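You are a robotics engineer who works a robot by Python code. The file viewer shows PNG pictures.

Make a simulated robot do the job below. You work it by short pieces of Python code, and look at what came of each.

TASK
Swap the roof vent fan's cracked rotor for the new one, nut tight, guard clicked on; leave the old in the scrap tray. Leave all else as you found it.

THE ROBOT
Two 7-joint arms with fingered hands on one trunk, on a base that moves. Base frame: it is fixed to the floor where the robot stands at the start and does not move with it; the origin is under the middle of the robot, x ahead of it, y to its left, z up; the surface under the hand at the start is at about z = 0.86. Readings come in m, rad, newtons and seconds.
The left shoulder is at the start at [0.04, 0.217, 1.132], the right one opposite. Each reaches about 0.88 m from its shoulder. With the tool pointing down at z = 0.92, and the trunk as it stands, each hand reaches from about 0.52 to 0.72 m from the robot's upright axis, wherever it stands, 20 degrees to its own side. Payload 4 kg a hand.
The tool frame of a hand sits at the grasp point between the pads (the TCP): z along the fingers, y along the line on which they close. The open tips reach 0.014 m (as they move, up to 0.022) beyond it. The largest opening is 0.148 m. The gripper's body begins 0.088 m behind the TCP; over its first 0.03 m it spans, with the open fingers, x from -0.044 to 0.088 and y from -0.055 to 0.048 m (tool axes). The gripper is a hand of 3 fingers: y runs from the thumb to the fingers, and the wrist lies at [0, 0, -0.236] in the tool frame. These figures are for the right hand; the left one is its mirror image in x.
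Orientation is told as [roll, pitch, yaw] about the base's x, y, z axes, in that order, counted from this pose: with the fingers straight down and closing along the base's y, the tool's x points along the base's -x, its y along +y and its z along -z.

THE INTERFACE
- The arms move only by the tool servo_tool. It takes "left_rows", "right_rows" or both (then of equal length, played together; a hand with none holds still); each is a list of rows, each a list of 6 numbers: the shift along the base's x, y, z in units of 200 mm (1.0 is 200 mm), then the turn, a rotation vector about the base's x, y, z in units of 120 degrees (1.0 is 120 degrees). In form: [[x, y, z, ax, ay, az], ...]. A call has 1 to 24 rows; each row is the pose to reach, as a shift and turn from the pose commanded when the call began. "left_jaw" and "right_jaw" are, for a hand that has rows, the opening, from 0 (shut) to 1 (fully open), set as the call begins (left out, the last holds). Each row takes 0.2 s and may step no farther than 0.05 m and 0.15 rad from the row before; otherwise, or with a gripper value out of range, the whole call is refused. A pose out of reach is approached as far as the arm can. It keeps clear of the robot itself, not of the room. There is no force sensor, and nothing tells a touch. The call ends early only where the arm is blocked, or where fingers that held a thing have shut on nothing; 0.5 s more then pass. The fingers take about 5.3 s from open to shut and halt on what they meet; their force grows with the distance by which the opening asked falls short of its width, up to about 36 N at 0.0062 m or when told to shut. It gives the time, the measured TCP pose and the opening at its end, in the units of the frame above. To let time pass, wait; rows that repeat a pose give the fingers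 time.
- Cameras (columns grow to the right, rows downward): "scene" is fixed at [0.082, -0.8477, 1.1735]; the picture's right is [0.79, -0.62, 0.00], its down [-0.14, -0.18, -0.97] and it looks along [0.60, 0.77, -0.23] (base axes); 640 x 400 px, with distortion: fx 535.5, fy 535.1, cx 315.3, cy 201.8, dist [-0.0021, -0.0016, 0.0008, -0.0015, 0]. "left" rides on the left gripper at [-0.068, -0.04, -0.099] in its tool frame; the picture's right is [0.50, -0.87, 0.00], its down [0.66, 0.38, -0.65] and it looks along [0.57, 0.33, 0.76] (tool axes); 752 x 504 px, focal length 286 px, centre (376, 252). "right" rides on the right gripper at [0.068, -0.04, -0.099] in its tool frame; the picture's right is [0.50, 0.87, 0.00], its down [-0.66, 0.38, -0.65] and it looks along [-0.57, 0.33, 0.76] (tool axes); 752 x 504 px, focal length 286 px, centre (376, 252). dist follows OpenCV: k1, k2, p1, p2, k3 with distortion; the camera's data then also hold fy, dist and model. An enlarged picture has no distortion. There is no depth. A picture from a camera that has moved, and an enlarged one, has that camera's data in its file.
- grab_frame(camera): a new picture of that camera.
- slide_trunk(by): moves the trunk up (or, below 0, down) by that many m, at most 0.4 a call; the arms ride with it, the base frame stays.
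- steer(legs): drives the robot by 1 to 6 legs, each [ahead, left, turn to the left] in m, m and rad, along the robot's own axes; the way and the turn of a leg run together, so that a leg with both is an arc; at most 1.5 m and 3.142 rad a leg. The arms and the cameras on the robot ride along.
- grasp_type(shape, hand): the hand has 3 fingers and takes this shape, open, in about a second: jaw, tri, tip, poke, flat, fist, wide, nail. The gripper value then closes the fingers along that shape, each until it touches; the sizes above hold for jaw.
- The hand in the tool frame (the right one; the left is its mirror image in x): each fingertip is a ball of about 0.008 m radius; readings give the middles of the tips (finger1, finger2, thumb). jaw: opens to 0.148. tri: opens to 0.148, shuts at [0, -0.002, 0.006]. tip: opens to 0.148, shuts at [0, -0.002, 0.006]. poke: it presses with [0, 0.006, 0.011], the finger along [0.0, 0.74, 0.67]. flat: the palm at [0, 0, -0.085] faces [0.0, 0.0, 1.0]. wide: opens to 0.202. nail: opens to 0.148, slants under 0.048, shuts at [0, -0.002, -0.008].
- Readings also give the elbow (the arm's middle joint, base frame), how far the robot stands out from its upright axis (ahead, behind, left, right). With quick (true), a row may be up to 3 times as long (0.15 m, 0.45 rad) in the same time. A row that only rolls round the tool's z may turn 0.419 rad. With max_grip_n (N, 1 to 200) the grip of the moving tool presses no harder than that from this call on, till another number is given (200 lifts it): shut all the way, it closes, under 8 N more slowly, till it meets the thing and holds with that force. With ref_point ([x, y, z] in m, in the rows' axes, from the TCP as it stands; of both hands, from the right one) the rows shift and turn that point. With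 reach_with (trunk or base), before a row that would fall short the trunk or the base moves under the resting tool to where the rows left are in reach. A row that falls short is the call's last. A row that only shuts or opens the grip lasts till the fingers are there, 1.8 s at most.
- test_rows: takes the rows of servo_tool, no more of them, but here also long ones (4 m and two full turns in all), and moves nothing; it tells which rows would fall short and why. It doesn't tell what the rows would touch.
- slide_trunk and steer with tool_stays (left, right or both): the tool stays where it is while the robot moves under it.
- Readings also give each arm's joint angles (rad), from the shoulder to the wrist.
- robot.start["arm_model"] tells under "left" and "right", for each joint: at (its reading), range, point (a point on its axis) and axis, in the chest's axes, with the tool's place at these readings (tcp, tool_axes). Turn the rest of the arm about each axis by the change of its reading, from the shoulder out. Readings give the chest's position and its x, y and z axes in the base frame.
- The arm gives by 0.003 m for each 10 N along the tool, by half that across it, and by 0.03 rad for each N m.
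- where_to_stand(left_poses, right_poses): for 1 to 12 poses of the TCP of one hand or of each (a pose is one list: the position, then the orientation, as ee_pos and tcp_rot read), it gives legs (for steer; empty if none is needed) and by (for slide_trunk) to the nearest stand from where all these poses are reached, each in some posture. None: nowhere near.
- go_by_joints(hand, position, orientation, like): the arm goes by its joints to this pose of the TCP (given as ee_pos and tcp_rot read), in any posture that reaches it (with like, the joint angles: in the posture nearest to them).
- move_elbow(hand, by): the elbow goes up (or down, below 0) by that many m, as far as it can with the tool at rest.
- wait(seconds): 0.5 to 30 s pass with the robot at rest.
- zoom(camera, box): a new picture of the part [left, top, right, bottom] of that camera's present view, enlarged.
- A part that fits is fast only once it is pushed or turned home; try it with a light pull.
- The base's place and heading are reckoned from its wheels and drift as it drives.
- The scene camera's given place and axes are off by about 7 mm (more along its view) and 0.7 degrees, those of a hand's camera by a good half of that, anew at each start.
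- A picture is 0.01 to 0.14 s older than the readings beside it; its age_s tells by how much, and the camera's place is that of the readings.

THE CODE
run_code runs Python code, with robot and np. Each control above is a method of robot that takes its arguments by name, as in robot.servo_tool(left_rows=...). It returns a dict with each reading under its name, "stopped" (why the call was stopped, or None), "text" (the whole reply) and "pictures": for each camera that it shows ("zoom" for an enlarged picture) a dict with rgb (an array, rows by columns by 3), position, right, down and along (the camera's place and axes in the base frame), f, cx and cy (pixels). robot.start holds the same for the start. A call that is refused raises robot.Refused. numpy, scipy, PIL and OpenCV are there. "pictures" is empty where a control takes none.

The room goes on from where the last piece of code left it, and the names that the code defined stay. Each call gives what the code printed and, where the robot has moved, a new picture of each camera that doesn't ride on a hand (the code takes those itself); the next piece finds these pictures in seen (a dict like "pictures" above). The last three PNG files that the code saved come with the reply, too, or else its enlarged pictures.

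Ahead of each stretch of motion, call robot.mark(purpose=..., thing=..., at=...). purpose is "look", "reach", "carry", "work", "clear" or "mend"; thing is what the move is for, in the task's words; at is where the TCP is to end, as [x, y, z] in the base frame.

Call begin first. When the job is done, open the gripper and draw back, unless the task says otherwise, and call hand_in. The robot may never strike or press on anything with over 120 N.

Request:
begin()

```text
The code runs in /workdir/runs/start0.
time: 0.0
left_ee_pos: [0.448, -0.0688, 1.0986]
left_tcp_rot: [0.0, 0.001, 0.004]
left_grip_width: 0.148
left_shape: jaw
left_fingertips: [[-0.0714, 0.0413, 0.0059], [0.0706, 0.0414, 0.0066], [0.0002, -0.0816, 0.0053]]
left_joint angles: [2.035, 0.035, -1.557, 1.403, -1.813, 2.058, -0.867]
left_elbow: [0.3666, 0.2001, 1.2969]
right_ee_pos: [0.3586, -0.4586, 1.081]
right_tcp_rot: [0.0, 0.0, 0.001]
right_grip_width: 0.1478
right_shape: jaw
right_fingertips: [[0.071, 0.0408, 0.0065], [-0.0716, 0.0399, 0.0063], [-0.0001, -0.0826, 0.0055]]
right_joint angles: [1.845, -0.145, 1.243, 1.866, 0.349, 2.309, -1.091]
right_elbow: [0.3886, -0.1929, 1.2409]
trunk travel left (down, up): [-0.302, 0.204]
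robot x, y, heading: [-0.0039, 0.0008, 0.001]
stands out: [0.543, 0.276, 0.276, 0.549]
chest position: [0.006, -0.0018, 1.1312]
chest axes: [[1.0, 0.0, -0.0047], [0.0, 1.0, 0.0012], [0.0047, -0.0012, 1.0]]
at 0 s; pictures: scene
```

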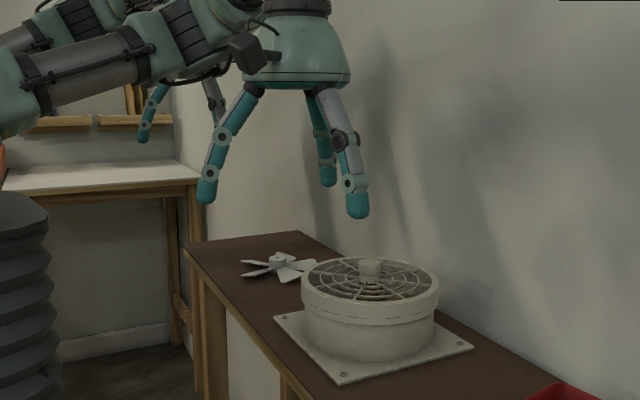

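```python
from PIL import Image
import json
print(robot.start.keys())
print(robot.start["arm_model"])
def save(p,name):
    Image.fromarray(np.asarray(p['rgb']).astype(np.uint8)).save(name)
P={}
for c in ['left','right']:
    r=robot.grab_frame(camera=c)
    p=r['pictures'][c]; P[c]=p
    save(p,c+'.png')
    print({k:v for k,v in p.items() if k!='rgb'})
r=robot.zoom(camera='scene',box=[220,220,500,395]); save(r['pictures']['zoom'],'z.png')
print({k:v for k,v in r['pictures']['zoom'].items() if k!='rgb'})
print(r['text'])
```

```text
dict_keys(['stopped', 'text', 'time', 'left_ee_pos', 'left_tcp_rot', 'left_grip_width', 'left_shape', 'left_fingertips', 'left_joint angles', 'left_elbow', 'right_ee_pos', 'right_tcp_rot', 'right_grip_width', 'right_shape', 'right_fingertips', 'right_joint angles', 'right_elbow', 'trunk travel left (down, up)', 'robot x, y, heading', 'stands out', 'chest position', 'chest axes', 'pictures', 'arm_model'])
{'left': {'at': [2.03436, 0.03526, -1.55631, 1.4029, -1.81357, 2.05844, -0.86725], 'range': [[-1.15192, 2.96706], [-0.40143, 2.56563], [-2.56563, 2.56563], [0.03491, 2.51327], [-2.86234, 2.86234], [-2.86234, 2.86234], [-3.00197, 3.00197]], 'point': [[0.0347, 0.1477, 0.0008], [0.0347, 0.2179, 0.0007], [0.1325, 0.2218, 0.0502], [0.3612, 0.2009, 0.1664], [0.4029, 0.1199, 0.1889], [0.4357, -0.065, 0.2087], [0.4362, -0.0652, 0.1537]], 'axis': [[0.0, -1.0, 0.0012], [-0.4513, 0.001, 0.8923], [-0.8918, -0.0358, -0.451], [0.4518, -0.0155, -0.892], [-0.1737, 0.9792, -0.105], [0.5547, 0.663, 0.5027], [-0.0076, 0.0026, 1.0]], 'slides': [False, False, False, False, False, False, False], 'tcp': [0.4375, -0.0656, -0.0269], 'tool_axes': [[-1.0, -0.0026, -0.0076], [-0.0026, 1.0, -0.0026], [0.0076, -0.0026, -1.0]]}, 'right': {'at': [1.84429, -0.14521, 1.24302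, 1.86628, 0.34994, 2.30959, -1.09066], 'range': [[-1.15192, 2.96706], [-0.40143, 2.56563], [-2.56563, 2.56563], [0.03491, 2.51327], [-2.86234, 2.86234], [-2.86234, 2.86234], [-3.00197, 3.00197]], 'point': [[0.0347, -0.1451, 0.0012], [0.0347, -0.2152, 0.0012], [0.139, -0.1994, 0.031], [0.3835, -0.1904, 0.1109], [0.3903, -0.2778, 0.1443], [0.3458, -0.455, 0.1923], [0.3463, -0.4551, 0.1373]], 'axis': [[0.0, -1.0, 0.0012], [0.2746, -0.0011, -0.9616], [0.9514, 0.145, 0.2716], [0.3048, -0.3196, -0.8972], [-0.2355, -0.9381, 0.2541], [0.4041, -0.7689, -0.4956], [0.0087, -0.0015, -1.0]], 'slides': [False, False, False, False, False, False, False], 'tcp': [0.3479, -0.4554, -0.0433], 'tool_axes': [[-1.0, 0.0003, -0.0087], [0.0003, 1.0, -0.0015], [0.0087, -0.0015, -1.0]]}}
{'position': array([ 0.5152, -0.1069,  1.1967]), 'right': array([-0.4975, -0.8674,  0.0015]), 'down': array([-0.6557,  0.3772,  0.6541]), 'along': array([-0.568 ,  0.3245, -0.7564]), 'f': 286.1, 'cx': 376.0, 'cy': 252.0, 'age_s': 0.029}
{'position': array([ 0.2896, -0.4971,  1.1805]), 'right': array([-0.499 ,  0.8666,  0.0033]), 'down': array([0.6575, 0.3762, 0.6529]), 'along': array([ 0.5645,  0.328 , -0.7574]), 'f': 286.1, 'cx': 376.0, 'cy': 252.0, 'age_s': 0.019}
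{'position': array([ 0.082 , -0.8477,  1.1735]), 'right': array([ 0.7867, -0.6173,  0.    ]), 'down': array([-0.1397, -0.178 , -0.9741]), 'along': array([ 0.6013,  0.7663, -0.2263]), 'f': 1212.0, 'cx': 218.1, 'cy': -41.1, 'age_s': 0.074}
2.26 times; it has an f, cx and cy of its own
at 0 s; pictures: left.png, right.png, z.png
```

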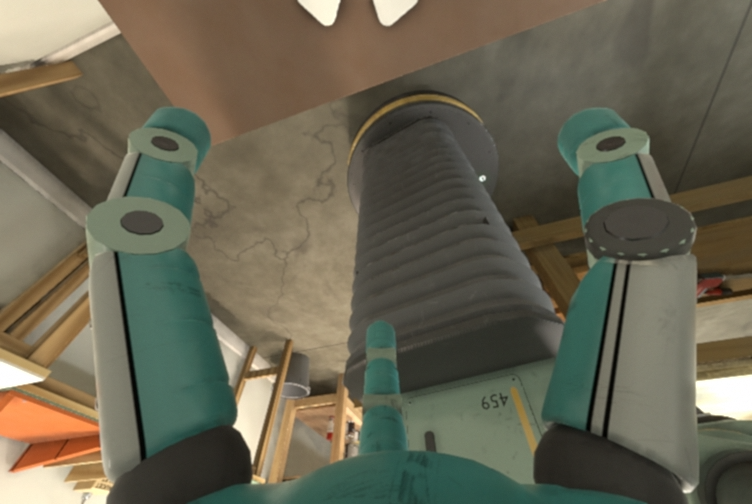

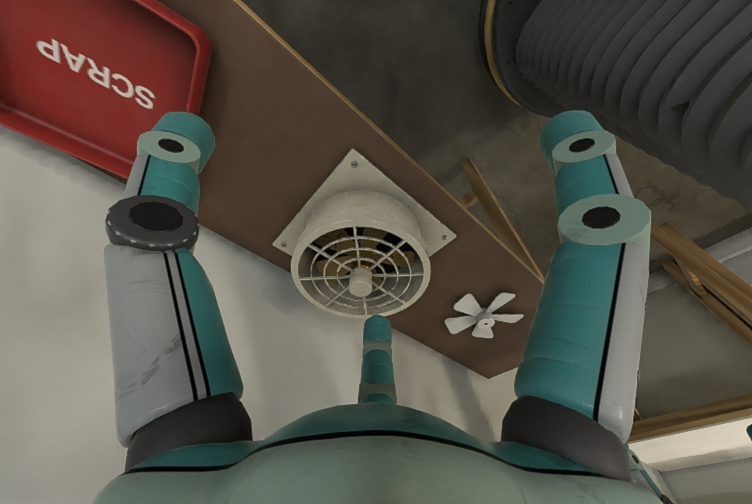

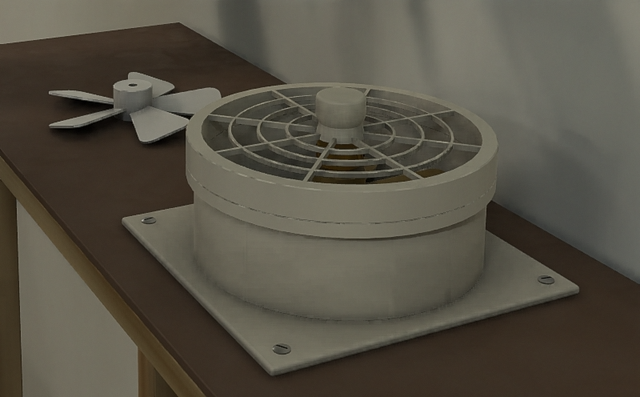

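```python
def zoom(cam,box,name):
    r=robot.zoom(camera=cam,box=box); p=r['pictures']['zoom']; save(p,name); return p
Z1=zoom('right',[265,170,460,335],'z1.png')
Z2=zoom('right',[430,275,540,355],'z2.png')
Z3=zoom('scene',[295,240,445,340],'z3.png')
for p in (Z1,Z2,Z3): print(p['rgb'].shape,{k:v for k,v in p.items() if k!='rgb'})
```

```text
(504, 752, 3) {'position': array([ 0.2896, -0.4971,  1.1805]), 'right': array([-0.499 ,  0.8666,  0.0033]), 'down': array([0.6575, 0.3762, 0.6529]), 'along': array([ 0.5645,  0.328 , -0.7574]), 'f': 874.0, 'cx': 417.2, 'cy': 250.5, 'age_s': 0.019}
(504, 752, 3) {'position': array([ 0.2896, -0.4971,  1.1805]), 'right': array([-0.499 ,  0.8666,  0.0033]), 'down': array([0.6575, 0.3762, 0.6529]), 'along': array([ 0.5645,  0.328 , -0.7574]), 'f': 1802.6, 'cx': -310.7, 'cy': -144.9, 'age_s': 0.019}
(397, 640, 3) {'position': array([ 0.082 , -0.8477,  1.1735]), 'right': array([ 0.7867, -0.6173,  0.    ]), 'down': array([-0.1397, -0.178 , -0.9741]), 'along': array([ 0.6013,  0.7663, -0.2263]), 'f': 2122.2, 'cx': 102.7, 'cy': -151.7, 'age_s': 0.074}
at 0 s; pictures: z1.png, z2.png, z3.png
```

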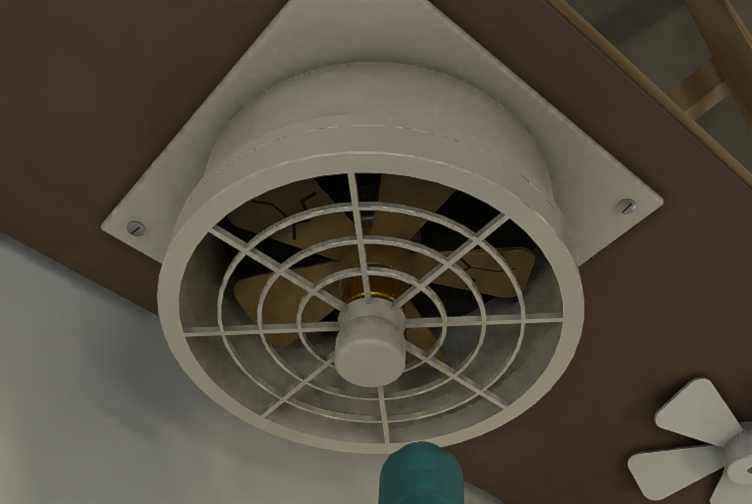

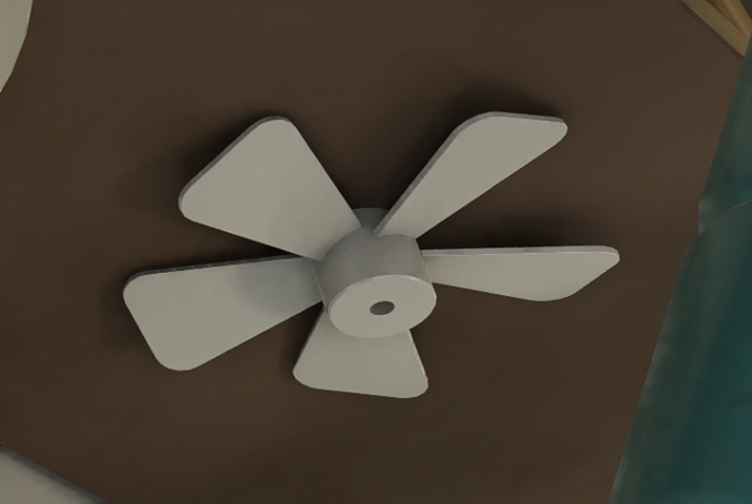

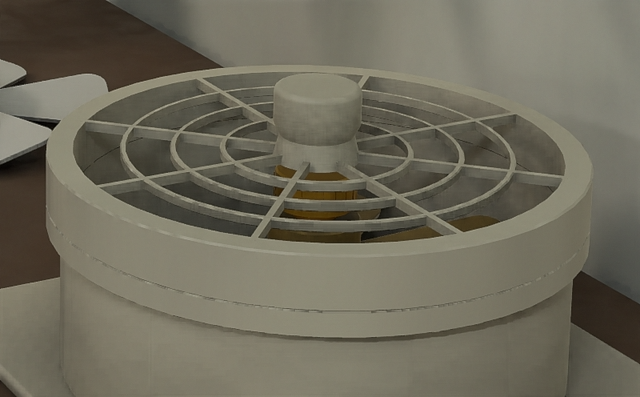

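```python
def ray(p,uv):
    d=np.array(p['along'])+np.array(p['right'])*(uv[0]-p['cx'])/p['f']+np.array(p['down'])*(uv[1]-p['cy'])/p['f']
    return np.array(p['position'],float),d/np.linalg.norm(d)
def tri(*obs):
    A=np.zeros((3,3));b=np.zeros(3);R=[ray(p,uv) for p,uv in obs]
    for o,d in R:
        M=np.eye(3)-np.outer(d,d);A+=M;b+=M@o
    x=np.linalg.solve(A,b)
    return x.round(4),[round(float(np.linalg.norm(np.cross(x-o,d))),4) for o,d in R]
def onz(p,uv,z):
    o,d=ray(p,uv);return o+d*(z-o[2])/d[2]
def proj(p,X):
    X=np.asarray(X,float)-p['position']
    return np.stack([p['cx']+p['f']*(X@p['right'])/(X@p['along']),p['cy']+p['f']*(X@p['down'])/(X@p['along'])],-1)
np.set_printoptions(precision=4,suppress=True)
Z0=zoom('scene',[220,220,500,395],'z0.png')
print('knob',tri((Z3,(318,86)),(Z1,(370,362))))
print('screw R',tri((Z0,(546,280)),(Z1,(136,228))))
print('screw L',tri((Z0,(149,220)),(Z1,(626,206))))
print('screw near',tri((Z0,(281,349)),(P['right'],(354.5,164))))
print('corner R',tri((Z0,(579,287)),(Z1,(101,228))))
print('corner L',tri((Z0,(122,218)),(Z1,(663,201))))
print('corner near',tri((Z0,(273,371)),(P['right'],(353.5,149))))
print('rotor',tri((Z0,(133,85)),(Z2,(382,308))))
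print('table corner',tri((Z0,(180,23)),(P['right'],(489,378))))
Z4=zoom('scene',[230,235,330,297],'z4.png')
Z5=zoom('right',[0,0,240,200],'z5.png')
Z6=zoom('right',[320,240,400,305],'z6.png')
```

```text
knob (array([ 0.5305, -0.3826,  0.9443]), [0.0036, 0.0036])
screw R (array([ 0.5936, -0.4815,  0.8516]), [0.003, 0.003])
screw L (array([ 0.4644, -0.2853,  0.853 ]), [0.0045, 0.0045])
screw near (array([ 0.4285, -0.4492,  0.8563]), [0.004, 0.004])
corner R (array([ 0.603 , -0.4963,  0.8505]), [0.0029, 0.0029])
corner L (array([ 0.4534, -0.2721,  0.8529]), [0.0047, 0.0047])
corner near (array([ 0.4145, -0.4585,  0.8543]), [0.0047, 0.0047])
rotor (array([ 0.5846, -0.0911,  0.8608]), [0.0048, 0.0048])
table corner (array([0.8097, 0.155 , 0.8145]), [0.0062, 0.0062])
at 0 s; pictures: z4.png, z5.png, z6.png
```

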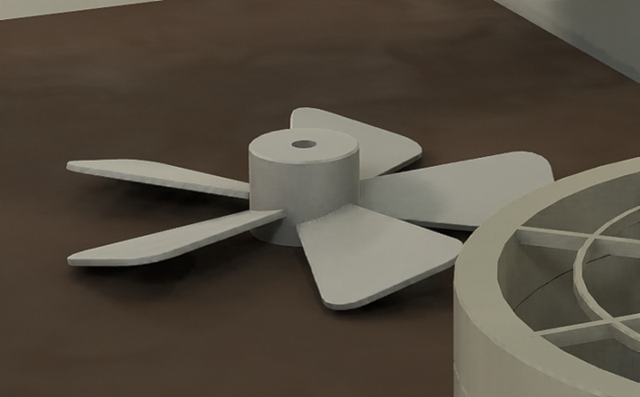

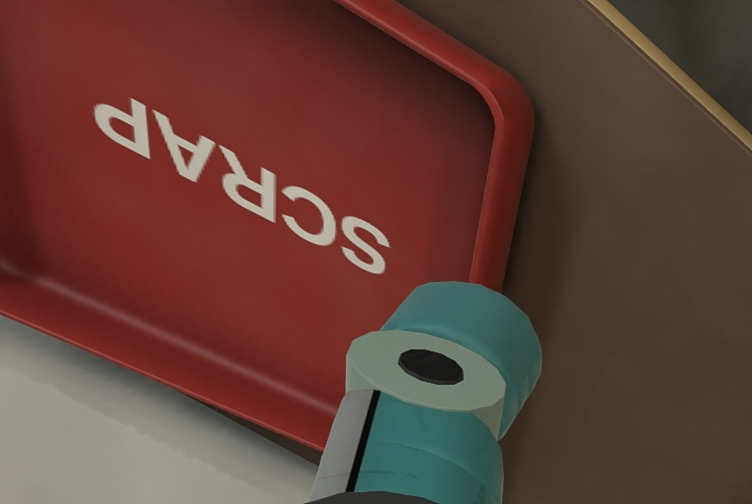

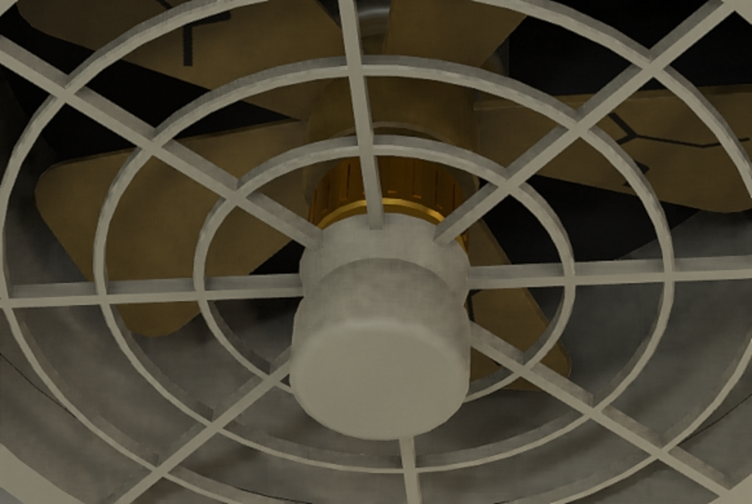

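```python
import cv2
from scipy.spatial.transform import Rotation as Rot
def topdown(p,z,x0,x1,y0,y1,res=0.001,grid=0.1,name=None):
    # picture: up = +x, left = +y
    xs=np.arange(x1,x0,-res); ys=np.arange(y1,y0,-res)
    X,Y=np.meshgrid(xs,ys,indexing='ij')
    W=np.stack([X,Y,np.full_like(X,z)],-1)
    uv=proj(p,W).astype(np.float32)
    bad=((W-p['position'])@p['along'])<=0
    uv[bad]=-10
    im=cv2.remap(np.asarray(p['rgb']).astype(np.uint8),uv[...,0],uv[...,1],cv2.INTER_CUBIC)
    im=np.ascontiguousarray(im)
    if grid:
        for gx in np.arange(np.ceil(x0/grid)*grid,x1,grid):
            r=int(round((x1-gx)/res)); cv2.line(im,(0,r),(im.shape[1],r),(0,160,255),1); cv2.putText(im,'%.3f'%gx,(2,r-2),0,0.4,(255,255,0),1)
        for gy in np.arange(np.ceil(y0/grid)*grid,y1,grid):
            c=int(round((y1-gy)/res)); cv2.line(im,(c,0),(c,im.shape[0]),(0,160,255),1); cv2.putText(im,'%.3f'%gy,(c+2,12),0,0.4,(255,255,0),1)
    if name: Image.fromarray(im).save(name)
    return im
S0=robot.start['pictures']['scene']
print({k:v for k,v in S0.items() if k!='rgb'})
topdown(P['right'],0.855,0.25,0.85,-0.95,0.25,name='t1.png')
topdown(S0,0.855,0.25,0.85,-0.95,0.25,name='t2.png')
topdown(P['left'],0.855,0.25,0.85,-0.95,0.25,name='t3.png');
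```

```text
{'position': array([ 0.082 , -0.8477,  1.1735]), 'right': array([ 0.7867, -0.6173,  0.    ]), 'down': array([-0.1397, -0.178 , -0.9741]), 'along': array([ 0.6013,  0.7663, -0.2263]), 'f': 535.5, 'cx': 315.3, 'cy': 201.8, 'fy': 535.1, 'dist': array([-0.0021, -0.0016,  0.0008, -0.0015,  0.    ]), 'model': 'radial', 'age_s': 0.074}
at 0 s; pictures: t1.png, t2.png, t3.png
```

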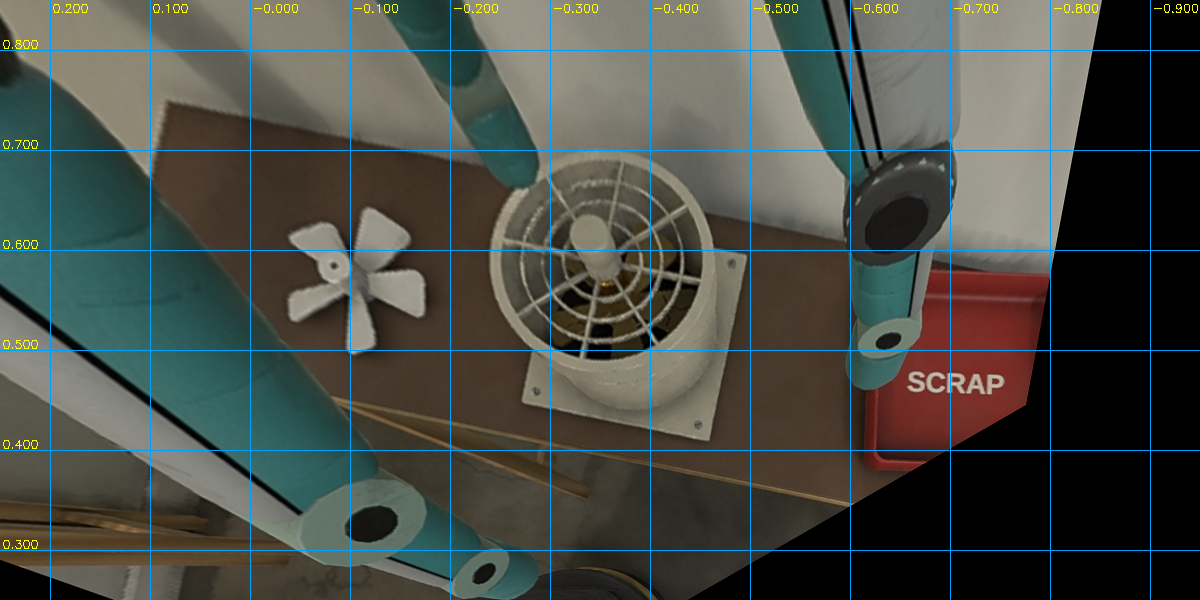

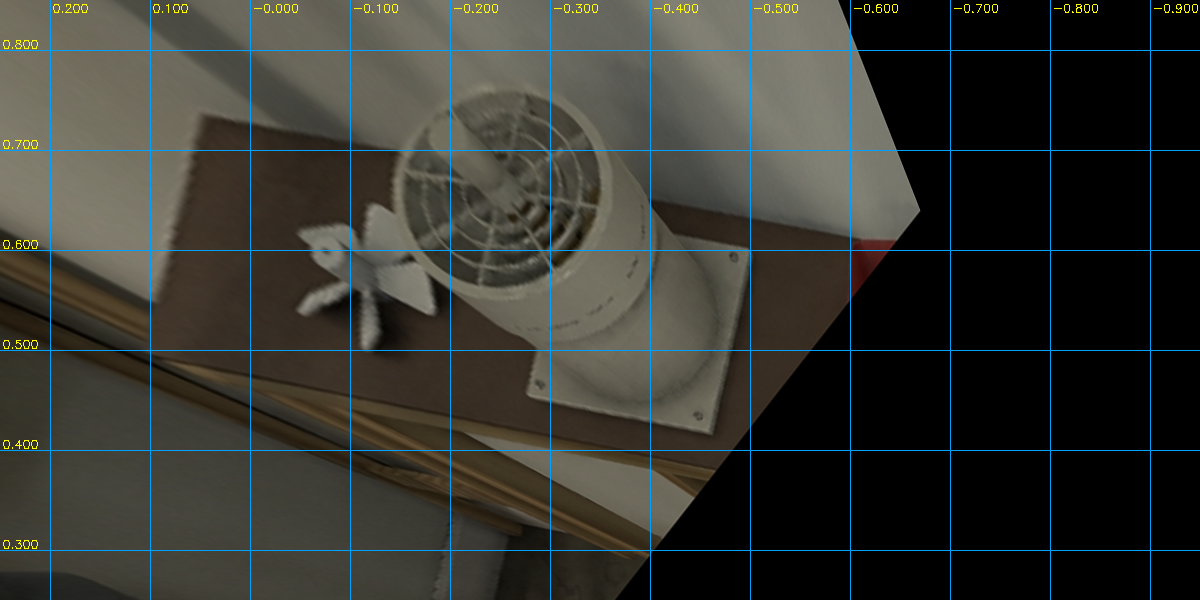

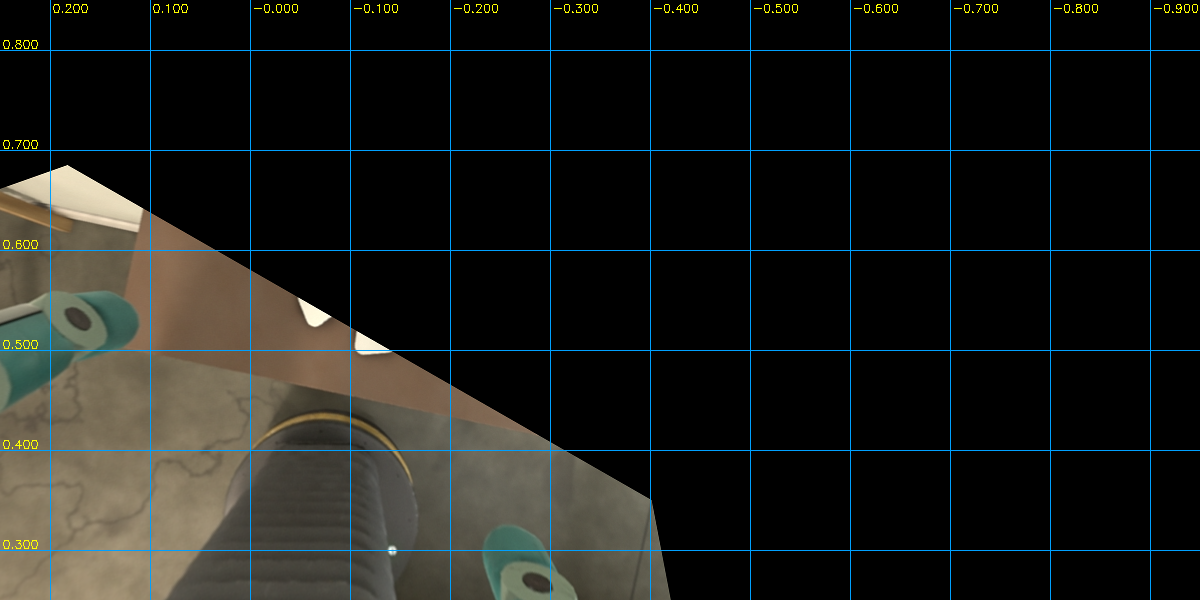

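```python
ZL=zoom('left',[0,0,200,130],'z1.png')
ZF=zoom('scene',[120,70,400,245],'z2.png')
for name,lp,rp in [('right only',None,[[0.53,-0.383,0.89,0,0,0],[0.57,-0.105,0.88,0,0,0],[0.48,-0.71,0.89,0,0,0]]),
                   ('both',[[0.53,-0.383,0.94,0,0,0],[0.53,-0.383,1.02,0,0,0]],[[0.53,-0.383,0.89,0,0,0],[0.57,-0.105,0.88,0,0,0],[0.48,-0.71,0.89,0,0,0]])]:
    kw={'right_poses':rp}
    if lp: kw['left_poses']=lp
    r=robot.where_to_stand(**kw); print(name,r['text'])
for uv in [(60,62),(119,34)]: print(onz(P['left'],uv,0.0))
```

```text
right only legs: [[0.15, -0.075, 0.0]]
by: 0.1
both legs: [[0.225, -0.225, 0.0], [0.0, 0.0, -0.262]]
by: 0.0
[0.9336 0.9288 0.    ]
[0.8758 0.6707 0.    ]
at 0 s; pictures: scene, z1.png, z2.png
```

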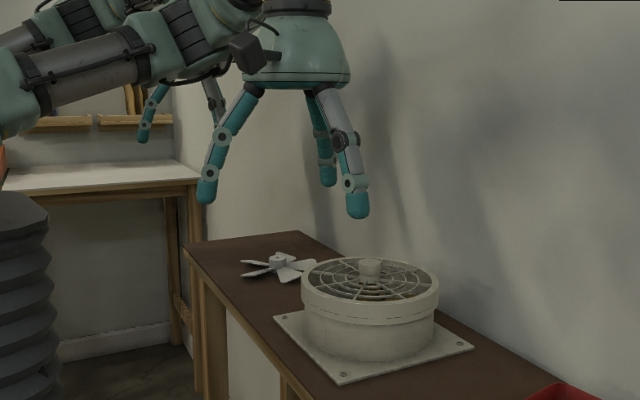

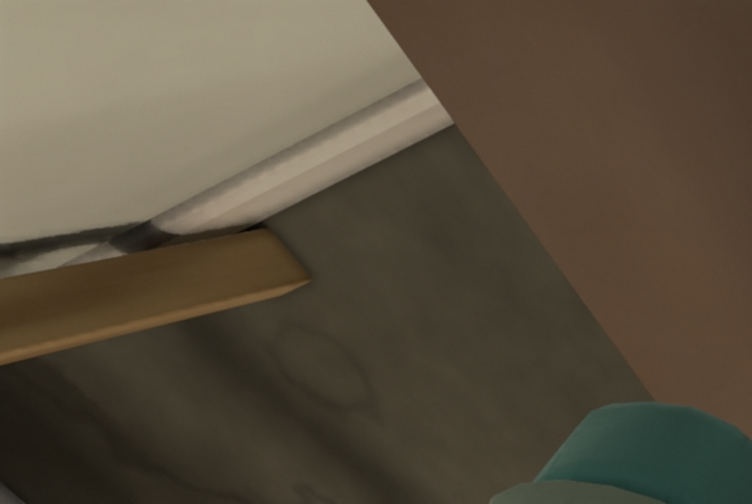

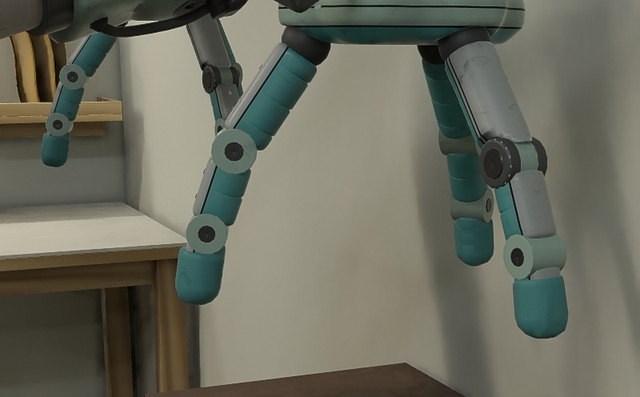

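```python
from scipy.optimize import least_squares
AM=robot.start['arm_model']
def fk(h,q):
    m=AM[h];R=np.eye(3);t=np.zeros(3);pts=[]
    for i in range(7):
        a=np.array(m['axis'][i]);a=a/np.linalg.norm(a);p=np.array(m['point'][i])
        pts.append(R@p+t)
        Ri=Rot.from_rotvec(a*(q[i]-m['at'][i])).as_matrix()
        t=R@(p-Ri@p)+t;R=R@Ri
    return R@np.array(m['tcp'])+t,R@np.array(m['tool_axes']).T,np.array(pts)
R0=np.diag([-1.,1,-1])
def Rtool(rpy): return Rot.from_euler('xyz',rpy).as_matrix()@R0
def ik(h,pos,rpy,chest,head,q0=None):
    m=AM[h];lo,hi=np.array(m['range']).T
    Rc=Rot.from_euler('z',head).as_matrix()
    p=Rc.T@(np.array(pos)-chest);R=Rc.T@Rtool(rpy)
    q0=np.array(m['at'] if q0 is None else q0)
    def f(q):
        a,b,_=fk(h,q)
        return np.r_[(a-p)*10,Rot.from_matrix(b@R.T).as_rotvec(),0.01*(q-q0)]
    s=least_squares(f,q0,bounds=(lo,hi))
    return s.x,np.linalg.norm(s.fun[:3])/10,Rc@fk(h,s.x)[2][3]+chest
for bx,by,hd in [(0.08,-0.21,0),(0.10,-0.19,0),(0.07,-0.17,-0.21)]:
    ch=np.array([bx+0.01,by,1.131]);print('stand',bx,by,hd,'u',0.978*bx-0.208*by)
    for h,p in [('left',[0.53,-0.383,0.95]),('left',[0.53,-0.383,1.03]),('right',[0.53,-0.383,0.90]),('right',[0.53,-0.383,1.03]),('right',[0.57,-0.105,0.88]),('right',[0.48,-0.71,0.89])]:
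        q,e,el=ik(h,p,[0,0,0],ch,hd);print(' ',h,p,q.round(2),round(e,4),el.round(2))
```

```text
stand 0.08 -0.21 0 u 0.12192
  left [0.53, -0.383, 0.95] [ 1.75 -0.25 -1.65  1.21 -1.95  1.85 -0.71] 0.0 [ 0.47 -0.11  1.19]
  left [0.53, -0.383, 1.03] [ 1.9  -0.26 -1.6   1.12 -1.87  1.96 -0.83] 0.0 [ 0.45 -0.12  1.25]
  right [0.53, -0.383, 0.9] [ 2.19 -0.4   2.57  1.89  0.83  1.26  0.17] 0.0125 [ 0.42 -0.3   1.31]
  right [0.53, -0.383, 1.03] [ 2.46 -0.4   2.57  1.81  0.46  1.5   0.34] 0.0118 [ 0.36 -0.3   1.38]
  right [0.57, -0.105, 0.88] [ 1.48 -0.4   2.57  0.03  0.13  2.36  1.12] 0.0296 [ 0.46 -0.3   1.08]
  right [0.48, -0.71, 0.89] [ 1.33 -0.04  1.32  1.79  0.88  2.35 -0.99] 0.0 [ 0.48 -0.44  1.05]
stand 0.1 -0.19 0 u 0.13732
  left [0.53, -0.383, 0.95] [ 1.75 -0.3  -1.63  1.21 -1.95  1.85 -0.66] 0.0 [ 0.48 -0.11  1.19]
  left [0.53, -0.383, 1.03] [ 1.91 -0.31 -1.59  1.12 -1.86  1.96 -0.78] 0.0 [ 0.46 -0.11  1.25]
  right [0.53, -0.383, 0.9] [ 2.22 -0.4   2.57  2.01  0.9   1.16  0.1 ] 0.0101 [ 0.43 -0.28  1.32]
  right [0.53, -0.383, 1.03] [ 2.52 -0.4   2.57  1.93  0.49  1.39  0.31] 0.0094 [ 0.36 -0.28  1.4 ]
  right [0.57, -0.105, 0.88] [ 1.47 -0.4   2.57  0.03 -0.03  2.53  1.01] 0.0321 [ 0.48 -0.28  1.07]
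  right [0.48, -0.71, 0.89] [ 1.34  0.01  1.35  1.8   0.89  2.32 -1.05] 0.0 [ 0.5  -0.44  1.06]
stand 0.07 -0.17 -0.21 u 0.10382000000000001
  left [0.53, -0.383, 0.95] [ 1.74 -0.11 -1.65  1.23 -1.97  1.86 -0.62] 0.0 [ 0.49 -0.11  1.19]
  left [0.53, -0.383, 1.03] [ 1.89 -0.13 -1.63  1.14 -1.89  1.98 -0.74] 0.0 [ 0.48 -0.11  1.24]
  right [0.53, -0.383, 0.9] [ 2.06 -0.4   2.57  1.51  0.6   1.56  0.2 ] 0.0187 [ 0.4  -0.33  1.27]
  right [0.53, -0.383, 1.03] [ 2.3  -0.4   2.57  1.44  0.33  1.82  0.25] 0.0182 [ 0.36 -0.32  1.34]
  right [0.57, -0.105, 0.88] [ 1.43 -0.4   2.57  0.03  0.42  2.23  0.97] 0.0419 [ 0.42 -0.33  1.06]
  right [0.48, -0.71, 0.89] [ 1.34 -0.13  1.24  1.46  0.98  2.33 -0.76] 0.0 [ 0.42 -0.44  1.06]
at 0 s; pictures: none, as the robot has not moved
```

```python
U=np.array([0.978,-0.208,0])
def sols(h,p,rpy,ch,hd,n=30,seed=0):
    rng=np.random.default_rng(seed);lo,hi=np.array(AM[h]['range']).T;out=[]
    for i in range(n):
        q,e,el=ik(h,p,rpy,ch,hd,lo+(hi-lo)*rng.uniform(.1,.9,7))
        if e<5e-4: out.append((q,el))
    return out
bx,by,hd=0.07,-0.17,-0.21
ch=np.array([bx+0.01,by,1.131])
for q,el in sorted(sols('right',[0.53,-0.383,1.0],[0,0,0],ch,hd,40),key=lambda s:s[0][2]): print(q.round(2),el.round(2))
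```

```text
[ 2.39  0.18 -2.57  1.71 -0.94  1.1   1.82] [ 0.32 -0.49  1.38]
[ 2.31  0.29 -2.39  1.71  2.65 -1.24 -0.53] [ 0.32 -0.53  1.36]
[ 2.25  0.33 -2.3   1.71 -1.29  1.32  1.96] [ 0.33 -0.54  1.34]
[ 2.24  0.35 -2.27  1.71 -1.32  1.35  1.97] [ 0.33 -0.55  1.34]
[ 2.07  0.45 -1.99  1.71 -1.62  1.6   2.  ] [ 0.34 -0.58  1.29]
[ 1.84  0.5  -1.65  1.71  2.45 -1.94  0.05] [ 0.35 -0.6   1.22]
[ 1.83  0.5  -1.62  1.71  2.45 -1.97  0.07] [ 0.36 -0.6   1.22]
[ 1.74  0.5  -1.49  1.71  2.47 -2.11  0.17] [ 0.36 -0.6   1.19]
[ 1.57  0.46 -1.23  1.71 -2.47  2.45  1.66] [ 0.37 -0.59  1.14]
[ 1.52  0.45 -1.16  1.71  2.63 -2.57  0.51] [ 0.37 -0.59  1.13]
[ 1.47  0.43 -1.08  1.71 -2.78  2.74  1.43] [ 0.38 -0.58  1.11]
[ 1.45  0.42 -1.05  1.71  2.8  -2.84  0.74] [ 0.38 -0.58  1.11]
[ 1.45  0.41 -1.04  1.71  2.82 -2.86  0.77] [ 0.38 -0.58  1.11]
at 0 s; pictures: none, as the robot has not moved
```

```python
qo=np.array([1.9,0.5,-1.75,1.71,-1.88,1.85,2.0])
qr=np.array(AM['right']['at'])
for bx,by,hd in [(0.07,-0.17,-0.21),(0.06,-0.15,-0.21),(0.08,-0.12,-0.30)]:
    ch=np.array([bx+0.01,by,1.131]);Rc=Rot.from_euler('z',hd).as_matrix();print('stand',bx,by,hd,'u',0.978*bx-0.208*by)
    for h,p in [('left',[0.53,-0.383,0.95]),('left',[0.53,-0.383,1.03]),('right',[0.53,-0.383,0.90]),('right',[0.53,-0.383,1.03]),('right',[0.57,-0.105,0.88]),('right',[0.48,-0.71,0.89])]:
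        q,e,el=ik(h,p,[0,0,0],ch,hd,qo if h=='right' else None);print(' ',h,p,q.round(2),round(e,4),el.round(2))
bx,by,hd=0.07,-0.17,-0.21
ch=np.array([bx+0.01,by,1.131]);Rc=Rot.from_euler('z',hd).as_matrix()
q1,e,el=ik('right',[0.53,-0.383,1.02],[0,0,0],ch,hd,qo)
for s in np.linspace(0,1,11):
    q=qr+(q1-qr)*s;a,b,pts=fk('right',q);a=Rc@a+ch
    print(round(s,1),a,'u',round(a@U,3),'z axis',(Rc@b[:,2]).round(2),'elbow',(Rc@pts[3]+ch).round(2),'wrist',(Rc@pts[5]+ch).round(2))
```

```text
stand 0.07 -0.17 -0.21 u 0.10382000000000001
  left [0.53, -0.383, 0.95] [ 1.74 -0.11 -1.65  1.23 -1.97  1.86 -0.62] 0.0 [ 0.49 -0.11  1.19]
  left [0.53, -0.383, 1.03] [ 1.89 -0.13 -1.63  1.14 -1.89  1.98 -0.74] 0.0 [ 0.48 -0.11  1.24]
  right [0.53, -0.383, 0.9] [ 1.72  0.5  -1.78  1.76 -1.98  1.69  2.08] 0.0 [ 0.36 -0.6   1.18]
  right [0.53, -0.383, 1.03] [ 1.96  0.48 -1.73  1.67 -1.83  1.9   1.91] 0.0 [ 0.35 -0.59  1.26]
  right [0.57, -0.105, 0.88] [ 1.63 -0.24 -1.74  1.14 -1.96  1.72  2.21] 0.0 [ 0.43 -0.35  1.15]
  right [0.48, -0.71, 0.89] [ 1.8   1.05 -1.96  1.46 -1.94  1.68  1.23] 0.0 [ 0.2  -0.73  1.17]
stand 0.06 -0.15 -0.21 u 0.08987999999999999
  left [0.53, -0.383, 0.95] [ 1.74 -0.18 -1.67  1.09 -1.95  1.86 -0.7 ] 0.0 [ 0.47 -0.11  1.19]
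  left [0.53, -0.383, 1.03] [ 1.89 -0.2  -1.65  0.99 -1.88  1.99 -0.83] 0.0 [ 0.45 -0.12  1.24]
  right [0.53, -0.383, 0.9] [ 1.72  0.52 -1.79  1.71 -1.97  1.69  2.01] 0.0 [ 0.35 -0.59  1.18]
  right [0.53, -0.383, 1.03] [ 1.96  0.5  -1.75  1.63 -1.84  1.9   1.84] 0.0 [ 0.33 -0.58  1.26]
  right [0.57, -0.105, 0.88] [ 1.64 -0.2  -1.75  1.15 -1.95  1.71  2.17] 0.0 [ 0.42 -0.34  1.15]
  right [0.48, -0.71, 0.89] [ 1.78  1.02 -1.96  1.35 -1.92  1.68  1.14] 0.0 [ 0.2  -0.7   1.17]
stand 0.08 -0.12 -0.3 u 0.1032
  left [0.53, -0.383, 0.95] [ 1.73 -0.15 -1.66  1.13 -1.97  1.87 -0.6 ] 0.0 [ 0.5  -0.11  1.19]
  left [0.53, -0.383, 1.03] [ 1.88 -0.17 -1.64  1.04 -1.89  1.99 -0.72] 0.0 [ 0.48 -0.11  1.24]
  right [0.53, -0.383, 0.9] [ 1.72  0.5  -1.8   1.71 -1.96  1.68  1.94] 0.0 [ 0.33 -0.58  1.18]
  right [0.53, -0.383, 1.03] [ 1.96  0.48 -1.75  1.62 -1.83  1.9   1.77] 0.0 [ 0.32 -0.56  1.26]
  right [0.57, -0.105, 0.88] [ 1.64 -0.2  -1.74  1.24 -1.96  1.71  2.18] 0.0 [ 0.43 -0.34  1.15]
  right [0.48, -0.71, 0.89] [ 1.76  0.93 -1.95  1.23 -1.89  1.68  1.02] 0.0 [ 0.21 -0.67  1.17]
0.0 [ 0.3253 -0.6879  1.0877] u 0.461 z axis [ 0.01 -0.   -1.  ] elbow [ 0.42 -0.44  1.24] wrist [ 0.32 -0.69  1.32]
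0.1 [ 0.2334 -0.6958  1.1737] u 0.373 z axis [-0.24 -0.15 -0.96] elbow [ 0.41 -0.45  1.25] wrist [ 0.29 -0.66  1.4 ]
0.2 [ 0.154  -0.6563  1.2598] u 0.287 z axis [-0.48 -0.19 -0.86] elbow [ 0.4  -0.47  1.26] wrist [ 0.27 -0.61  1.46]
0.3 [ 0.1026 -0.5749  1.3314] u 0.22 z axis [-0.67 -0.1  -0.74] elbow [ 0.39 -0.48  1.27] wrist [ 0.26 -0.55  1.5 ]
0.4 [ 0.0911 -0.467   1.3754] u 0.186 z axis [-0.76  0.07 -0.64] elbow [ 0.39 -0.5   1.27] wrist [ 0.27 -0.48  1.53]
0.5 [ 0.1233 -0.3553  1.3832] u 0.195 z axis [-0.75  0.27 -0.61] elbow [ 0.38 -0.51  1.28] wrist [ 0.3  -0.42  1.53]
0.6 [ 0.1941 -0.2644  1.3524] u 0.245 z axis [-0.63  0.44 -0.64] elbow [ 0.38 -0.52  1.28] wrist [ 0.34 -0.37  1.5 ]
0.7 [ 0.2893 -0.2151  1.2881] u 0.328 z axis [-0.44  0.51 -0.74] elbow [ 0.37 -0.54  1.27] wrist [ 0.39 -0.34  1.46]
0.8 [ 0.3896 -0.2195  1.2013] u 0.427 z axis [-0.25  0.45 -0.86] elbow [ 0.37 -0.56  1.27] wrist [ 0.45 -0.33  1.4 ]
0.9 [ 0.4751 -0.2787  1.1069] u 0.523 z axis [-0.09  0.27 -0.96] elbow [ 0.36 -0.57  1.26] wrist [ 0.5  -0.34  1.33]
1.0 [ 0.53  -0.383  1.02 ] u 0.598 z axis [ 0.  0. -1.] elbow [ 0.35 -0.59  1.25] wrist [ 0.53 -0.38  1.26]
at 0 s; pictures: none, as the robot has not moved
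```

```python
p0=np.array(robot.start['right_ee_pos'])
def tr(pts,h='right',p0=p0):
    rows=[list((np.array(p[:3])-p0)/0.2)+[0,0,(p[3] if len(p)>3 else 0)/np.radians(120)] for p in pts]
    r=robot.test_rows(**{h+'_rows':rows});print(pts,'\n  ',r['text'])
tr([[0.53,-0.383,1.02],[0.53,-0.383,0.89]])
tr([[0.53,-0.383,1.0],[0.57,-0.2,0.98],[0.57,-0.105,0.88]])
tr([[0.53,-0.383,1.0],[0.46,-0.70,0.98],[0.46,-0.70,0.89]])
tr([[0.53,-0.383,1.0],[0.53,-0.383,0.95]],'left',np.array(robot.start['left_ee_pos']))
```

```text
[[0.53, -0.383, 1.02], [0.53, -0.383, 0.89]] 
   every row is in reach
right fingertips at the last pose, as now bent (base frame): [[0.457, -0.34, 0.887], [0.599, -0.34, 0.887], [0.528, -0.463, 0.887]]
[[0.53, -0.383, 1.0], [0.57, -0.2, 0.98], [0.57, -0.105, 0.88]] 
   right hand would fall short: row 2, 3 (row 2: the arm would meet the robot's body; short by 0.041 m and 0.0 rad; another posture of the arm reaches the last pose; with reach_with the robot looks for a place from which the rows are in reach)
right fingertips at the last pose, as now bent (base frame): [[0.497, -0.062, 0.877], [0.639, -0.062, 0.877], [0.568, -0.185, 0.877]]
[[0.53, -0.383, 1.0], [0.46, -0.7, 0.98], [0.46, -0.7, 0.89]] 
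   every row is in reach
right fingertips at the last pose, as now bent (base frame): [[0.387, -0.657, 0.887], [0.529, -0.657, 0.887], [0.458, -0.78, 0.887]]
[[0.53, -0.383, 1.0], [0.53, -0.383, 0.95]] 
   left hand would fall short: row 1, 2 (row 1: the arm would meet the other arm; short by 0.271 m and 0.0 rad; no clear posture reaches the last pose from here; it does with the base 0.0 m ahead and -0.3 to the left; with reach_with the robot looks for a place from which the rows are in reach)
left fingertips at the last pose, as now bent (base frame): [[0.599, -0.34, 0.945], [0.457, -0.34, 0.945], [0.529, -0.463, 0.946]]
at 0 s; pictures: scene
```

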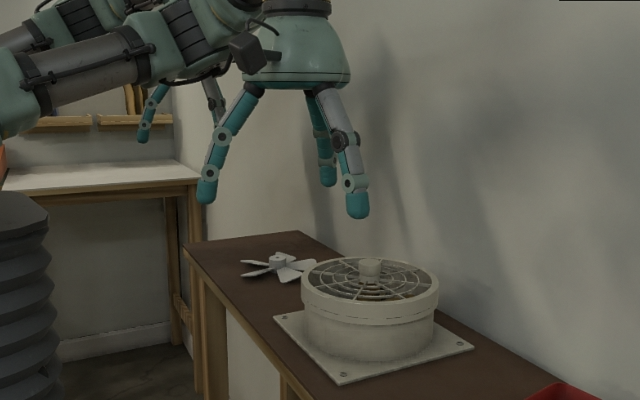

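```python
ch=np.array(robot.start['chest position'])
tgt=[0.37,-0.34,1.07]
q1,e,el=ik('right',tgt,[0,0,0.2],ch,0,np.array([2.05,0.9,-1.75,2.0,-1.88,1.95,1.5]))
print(q1,e,el)
robot.mark(purpose='reach',thing="fan's nut",at=tgt)
try:
    r=robot.go_by_joints(hand='right',position=tgt,orientation=[0,0,0.2],like=[float(v) for v in q1]);print(r['text'])
except robot.Refused as ex: print('refused',ex)
```

```text
[ 2.241   1.1436 -1.8167  2.0517 -1.9388  2.2146  1.5014] 1.8376762275282272e-06 [ 0.184  -0.5373  1.2381]
refused it found no way there; nothing moved
at 0 s; pictures: scene
```

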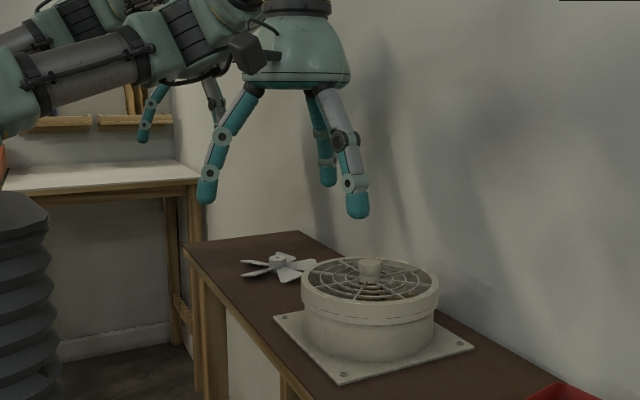

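```python
from scipy.optimize import minimize
B=(0.06,-0.15,-0.21)
chA=np.array(robot.start['chest position']);chB=np.array([B[0]+0.01,B[1],1.131]);RB=Rot.from_euler('z',B[2]).as_matrix()
tips=np.array([[0.075,0.045,0.01],[-0.075,0.045,0.01],[0,-0.087,0.01],[0.085,-0.05,-0.11]])
def rodr(a,t):
    K=np.array([[0,-a[2],a[1]],[a[2],0,-a[0]],[-a[1],a[0],0]])
    return np.eye(3)+np.sin(t)[:,None,None]*K+(1-np.cos(t))[:,None,None]*(K@K)
def fkN(h,Q):
    m=AM[h];n=len(Q);R=np.tile(np.eye(3),(n,1,1));t=np.zeros((n,3));pts=[]
    for i in range(7):
        a=np.array(m['axis'][i]);a=a/np.linalg.norm(a);p=np.array(m['point'][i])
        pts.append(R@p+t);Ri=rodr(a,Q[:,i]-m['at'][i])
        t=np.einsum('nij,nj->ni',R,p-Ri@p)+t;R=R@Ri
    return R@np.array(m['tcp'])+t,R@np.array(m['tool_axes']).T,np.stack(pts,1)
ss=np.linspace(0,1,15)[:,None]
def leg(qa,qb,ch,Rc):
    a,R,pts=fkN('right',qa+(qb-qa)*ss);a=a@Rc.T+ch;R=Rc@R;pts=pts@Rc.T+ch
    T=a[:,None]+np.einsum('nij,kj->nki',R,tips)
    d=a[-1]-a[0];s=np.clip((a-a[0])@d/(d@d+1e-9),0,1)
    dev=np.linalg.norm(a-a[0]-ss*d,axis=1).max()
    sink=min(a[0,2],a[-1,2])-a[:,2].min()
    L=np.linalg.norm(np.diff(a,axis=0),axis=1).sum();LT=np.linalg.norm(np.diff(T,axis=0),axis=2).sum(0).mean()
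    return dict(a=a,R=R,pts=pts,T=T,dev=dev,sink=sink,L=L,LT=LT)
qn,e,_=ik('right',[0.50,-0.40,1.02],[0,0,0],chB,B[2],np.array([1.8,0.5,-1.5,1.71,-2.1,2.1,1.8]));print(qn,e)
fan=np.array([0.53,-0.383])
def cost(q):
    l1=leg(qr,q,chA,np.eye(3));l2=leg(q,qn,chB,RB);c=l1['LT']+l2['LT'];pen=0
    for l in (l1,l2):
        pen+=max(0,l['dev']-0.15)+max(0,l['sink']-0.02)+max(0,(l['T']@U).max()-0.675)+max(0,0.985-l['T'][...,2].min())
    w=np.vstack([l2['pts'][0,3:],l2['a'][:1]])
    pen+=max(0,0.25-np.linalg.norm(w[:,:2]-fan,axis=1).min())+max(0,-0.74-l2['a'][0,1])
    return c+20*pen+0.1*(1+l2['R'][0,2,2])
bnds=[(0.3,2.5),(-0.2,1.5),(-1.5,1.0),(0.5,2.3),(-2.7,2.7),(1.2,2.6),(-2.8,2.8)]
best=[]
rng=np.random.default_rng(1)
for k in range(8):
    q0=np.array([1.0,0.3,0,1.8,-1.0,2.4,0.3])+rng.normal(0,0.4,7)
    s=minimize(cost,np.clip(q0,*np.array(bnds).T),method='SLSQP',bounds=bnds,options=dict(maxiter=150));best.append((s.fun,s.x))
best.sort(key=lambda t:t[0])
for f,q in best[:4]:
    l1=leg(qr,q,chA,np.eye(3));l2=leg(q,qn,chB,RB)
    print(round(f,3),q.round(2),'A',l1['a'][-1],'B',l2['a'][0],'z',l2['R'][0,:,2].round(2),'dev',round(l1['dev'],3),round(l2['dev'],3),'L',round(l1['L'],2),round(l2['L'],2),'elbow',l2['pts'][0,3].round(2))
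```

```text
[ 1.7977  0.6034 -1.5071  1.7686 -2.0794  2.1338  1.8126] 5.085042251775476e-07
0.908 [ 1.26  0.55  0.01  2.3  -1.29  2.6   0.45] A [ 0.1658 -0.2316  1.1427] B [ 0.1783 -0.4081  1.1425] z [-0.4   0.49 -0.77] dev 0.15 0.1 L 0.46 0.41 elbow [ 0.32 -0.62  1.07]
0.908 [ 1.24  0.54  0.03  2.3  -1.31  2.6   0.56] A [ 0.1683 -0.2286  1.1411] B [ 0.1815 -0.4057  1.1409] z [-0.4   0.51 -0.76] dev 0.15 0.1 L 0.46 0.41 elbow [ 0.32 -0.62  1.06]
0.908 [ 1.22  0.52  0.07  2.3  -1.33  2.6   0.54] A [ 0.1722 -0.2245  1.1417] B [ 0.1861 -0.4025  1.1415] z [-0.37  0.55 -0.75] dev 0.15 0.101 L 0.46 0.41 elbow [ 0.32 -0.61  1.05]
0.908 [ 1.27  0.55  0.    2.3  -1.29  2.6   0.39] A [ 0.1651 -0.232   1.1435] B [ 0.1776 -0.4084  1.1433] z [-0.4   0.48 -0.78] dev 0.15 0.1 L 0.46 0.42 elbow [ 0.32 -0.62  1.07]
at 0 s; pictures: none, as the robot has not moved
```

```python
def cost(q):
    l1=leg(qr,q,chA,np.eye(3));l2=leg(q,qn,chB,RB);c=l1['LT']+l2['LT'];pen=0
    for l,ch in ((l1,chA),(l2,chB)):
        pen+=max(0,l['dev']-0.17)+max(0,l['sink']-0.02)+max(0,(l['T']@U).max()-0.675)+max(0,0.985-l['T'][...,2].min())
        pen+=max(0,0.45-np.linalg.norm((l['a']-ch)[:,:2],axis=1).min())
    w=np.vstack([l2['pts'][0,3:],l2['a'][:1]])
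    pen+=max(0,0.25-np.linalg.norm(w[:,:2]-fan,axis=1).min())+max(0,-0.76-l2['a'][0,1])
    return c+20*pen+0.1*(1+l2['R'][0,2,2])
bnds=[(0.3,2.5),(-0.2,1.5),(-1.5,0.3),(0.5,2.1),(-2.7,2.7),(1.2,2.6),(-2.8,2.8)]
best=[]
for k in range(10):
    q0=np.array([1.0,0.5,0,1.7,-1.0,2.4,0.3])+rng.normal(0,0.4,7)
    s=minimize(cost,np.clip(q0,*np.array(bnds).T),method='SLSQP',bounds=bnds,options=dict(maxiter=150));best.append((s.fun,s.x))
best.sort(key=lambda t:t[0])
for f,q in best[:6]:
    l1=leg(qr,q,chA,np.eye(3));l2=leg(q,qn,chB,RB)
    print(round(f,3),q.round(2),'A',l1['a'][-1],'B',l2['a'][0],'z',l2['R'][0,:,2].round(2),'dev',round(l1['dev'],3),round(l2['dev'],3),'L',round(l1['L'],2),round(l2['L'],2),'elbow',l2['pts'][0,3].round(2))
q=best[0][1]
for l in (leg(qr,q,chA,np.eye(3)),leg(q,qn,chB,RB)):
    for i in range(0,15,2): print(l['a'][i].round(3),l['R'][i,:,2].round(2),'el',l['pts'][i,3].round(2),'wr',l['pts'][i,5].round(2))
    print()
```

```text
1.104 [ 0.76  0.78  0.3   1.12 -1.11  2.6   0.28] A [ 0.335  -0.4661  1.215 ] B [ 0.295  -0.6727  1.2148] z [-0.28  0.8   0.54] dev 0.17 0.144 L 0.43 0.49 elbow [ 0.2  -0.67  0.97]
1.104 [ 0.74  0.81  0.3   1.12 -1.09  2.6   0.29] A [ 0.3304 -0.4706  1.2138] B [ 0.2895 -0.6761  1.2136] z [-0.27  0.8   0.54] dev 0.17 0.142 L 0.43 0.49 elbow [ 0.19 -0.67  0.97]
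1.108 [ 0.66  0.75  0.3   1.06 -1.1   2.6   0.26] A [ 0.3546 -0.4716  1.1744] B [ 0.313  -0.6822  1.1742] z [-0.21  0.74  0.63] dev 0.17 0.15 L 0.42 0.48 elbow [ 0.19 -0.66  0.95]
1.11 [ 0.76  0.84  0.29  1.11 -1.05  2.6   0.22] A [ 0.3191 -0.4801  1.2275] B [ 0.2765 -0.6831  1.2273] z [-0.29  0.8   0.53] dev 0.167 0.142 L 0.43 0.51 elbow [ 0.18 -0.68  0.98]
1.124 [ 0.5   0.83  0.3   1.02 -0.97  2.6   0.12] A [ 0.3369 -0.5107  1.1476] B [ 0.2875 -0.7167  1.1474] z [-0.12  0.69  0.72] dev 0.163 0.151 L 0.4 0.49 elbow [ 0.14 -0.67  0.94]
1.131 [ 0.71  0.91  0.3   1.13 -0.99  2.6   0.67] A [ 0.2974 -0.4952  1.2346] B [ 0.2522 -0.6933  1.2344] z [-0.26  0.82  0.52] dev 0.167 0.136 L 0.43 0.52 elbow [ 0.16 -0.69  0.99]
[ 0.354 -0.457  1.088] [ 0.01 -0.   -1.  ] el [ 0.39 -0.19  1.24] wr [ 0.35 -0.46  1.32]
[ 0.29  -0.499  1.09 ] [-0.33 -0.04 -0.94] el [ 0.4  -0.24  1.19] wr [ 0.37 -0.49  1.31]
[ 0.233 -0.524  1.116] [-0.64 -0.04 -0.76] el [ 0.4  -0.29  1.14] wr [ 0.39 -0.52  1.3 ]
[ 0.199 -0.532  1.16 ] [-0.88  0.03 -0.48] el [ 0.39 -0.33  1.09] wr [ 0.41 -0.54  1.27]
[ 0.195 -0.524  1.208] [-0.98  0.15 -0.14] el [ 0.36 -0.37  1.04] wr [ 0.43 -0.56  1.24]
[ 0.223 -0.505  1.243] [-0.92  0.33  0.19] el [ 0.32 -0.41  1.01] wr [ 0.44 -0.58  1.2 ]
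[ 0.275 -0.483  1.249] [-0.73  0.53  0.44] el [ 0.28 -0.45  0.98] wr [ 0.45 -0.61  1.15]
[ 0.335 -0.466  1.215] [-0.44  0.72  0.54] el [ 0.24 -0.48  0.97] wr [ 0.44 -0.64  1.09]

[ 0.295 -0.673  1.215] [-0.28  0.8   0.54] el [ 0.2  -0.67  0.97] wr [ 0.36 -0.86  1.09]
[ 0.36  -0.586  1.219] [-0.27  0.91  0.33] el [ 0.23 -0.66  1.  ] wr [ 0.42 -0.8   1.14]
[ 0.405 -0.502  1.205] [-0.28  0.96  0.06] el [ 0.26 -0.66  1.02] wr [ 0.47 -0.73  1.19]
[ 0.435 -0.432  1.173] [-0.28  0.93 -0.25] el [ 0.28 -0.65  1.06] wr [ 0.5  -0.65  1.23]
[ 0.454 -0.385  1.131] [-0.27  0.8  -0.54] el [ 0.3  -0.64  1.09] wr [ 0.52 -0.57  1.26]
[ 0.469 -0.365  1.085] [-0.21  0.58 -0.79] el [ 0.32 -0.63  1.13] wr [ 0.52 -0.5   1.27]
[ 0.484 -0.371  1.046] [-0.12  0.3  -0.95] el [ 0.32 -0.62  1.17] wr [ 0.51 -0.44  1.27]
[ 0.5  -0.4   1.02] [-0. -0. -1.] el [ 0.32 -0.61  1.21] wr [ 0.5  -0.4   1.26]
at 0 s; pictures: none, as the robot has not moved
```

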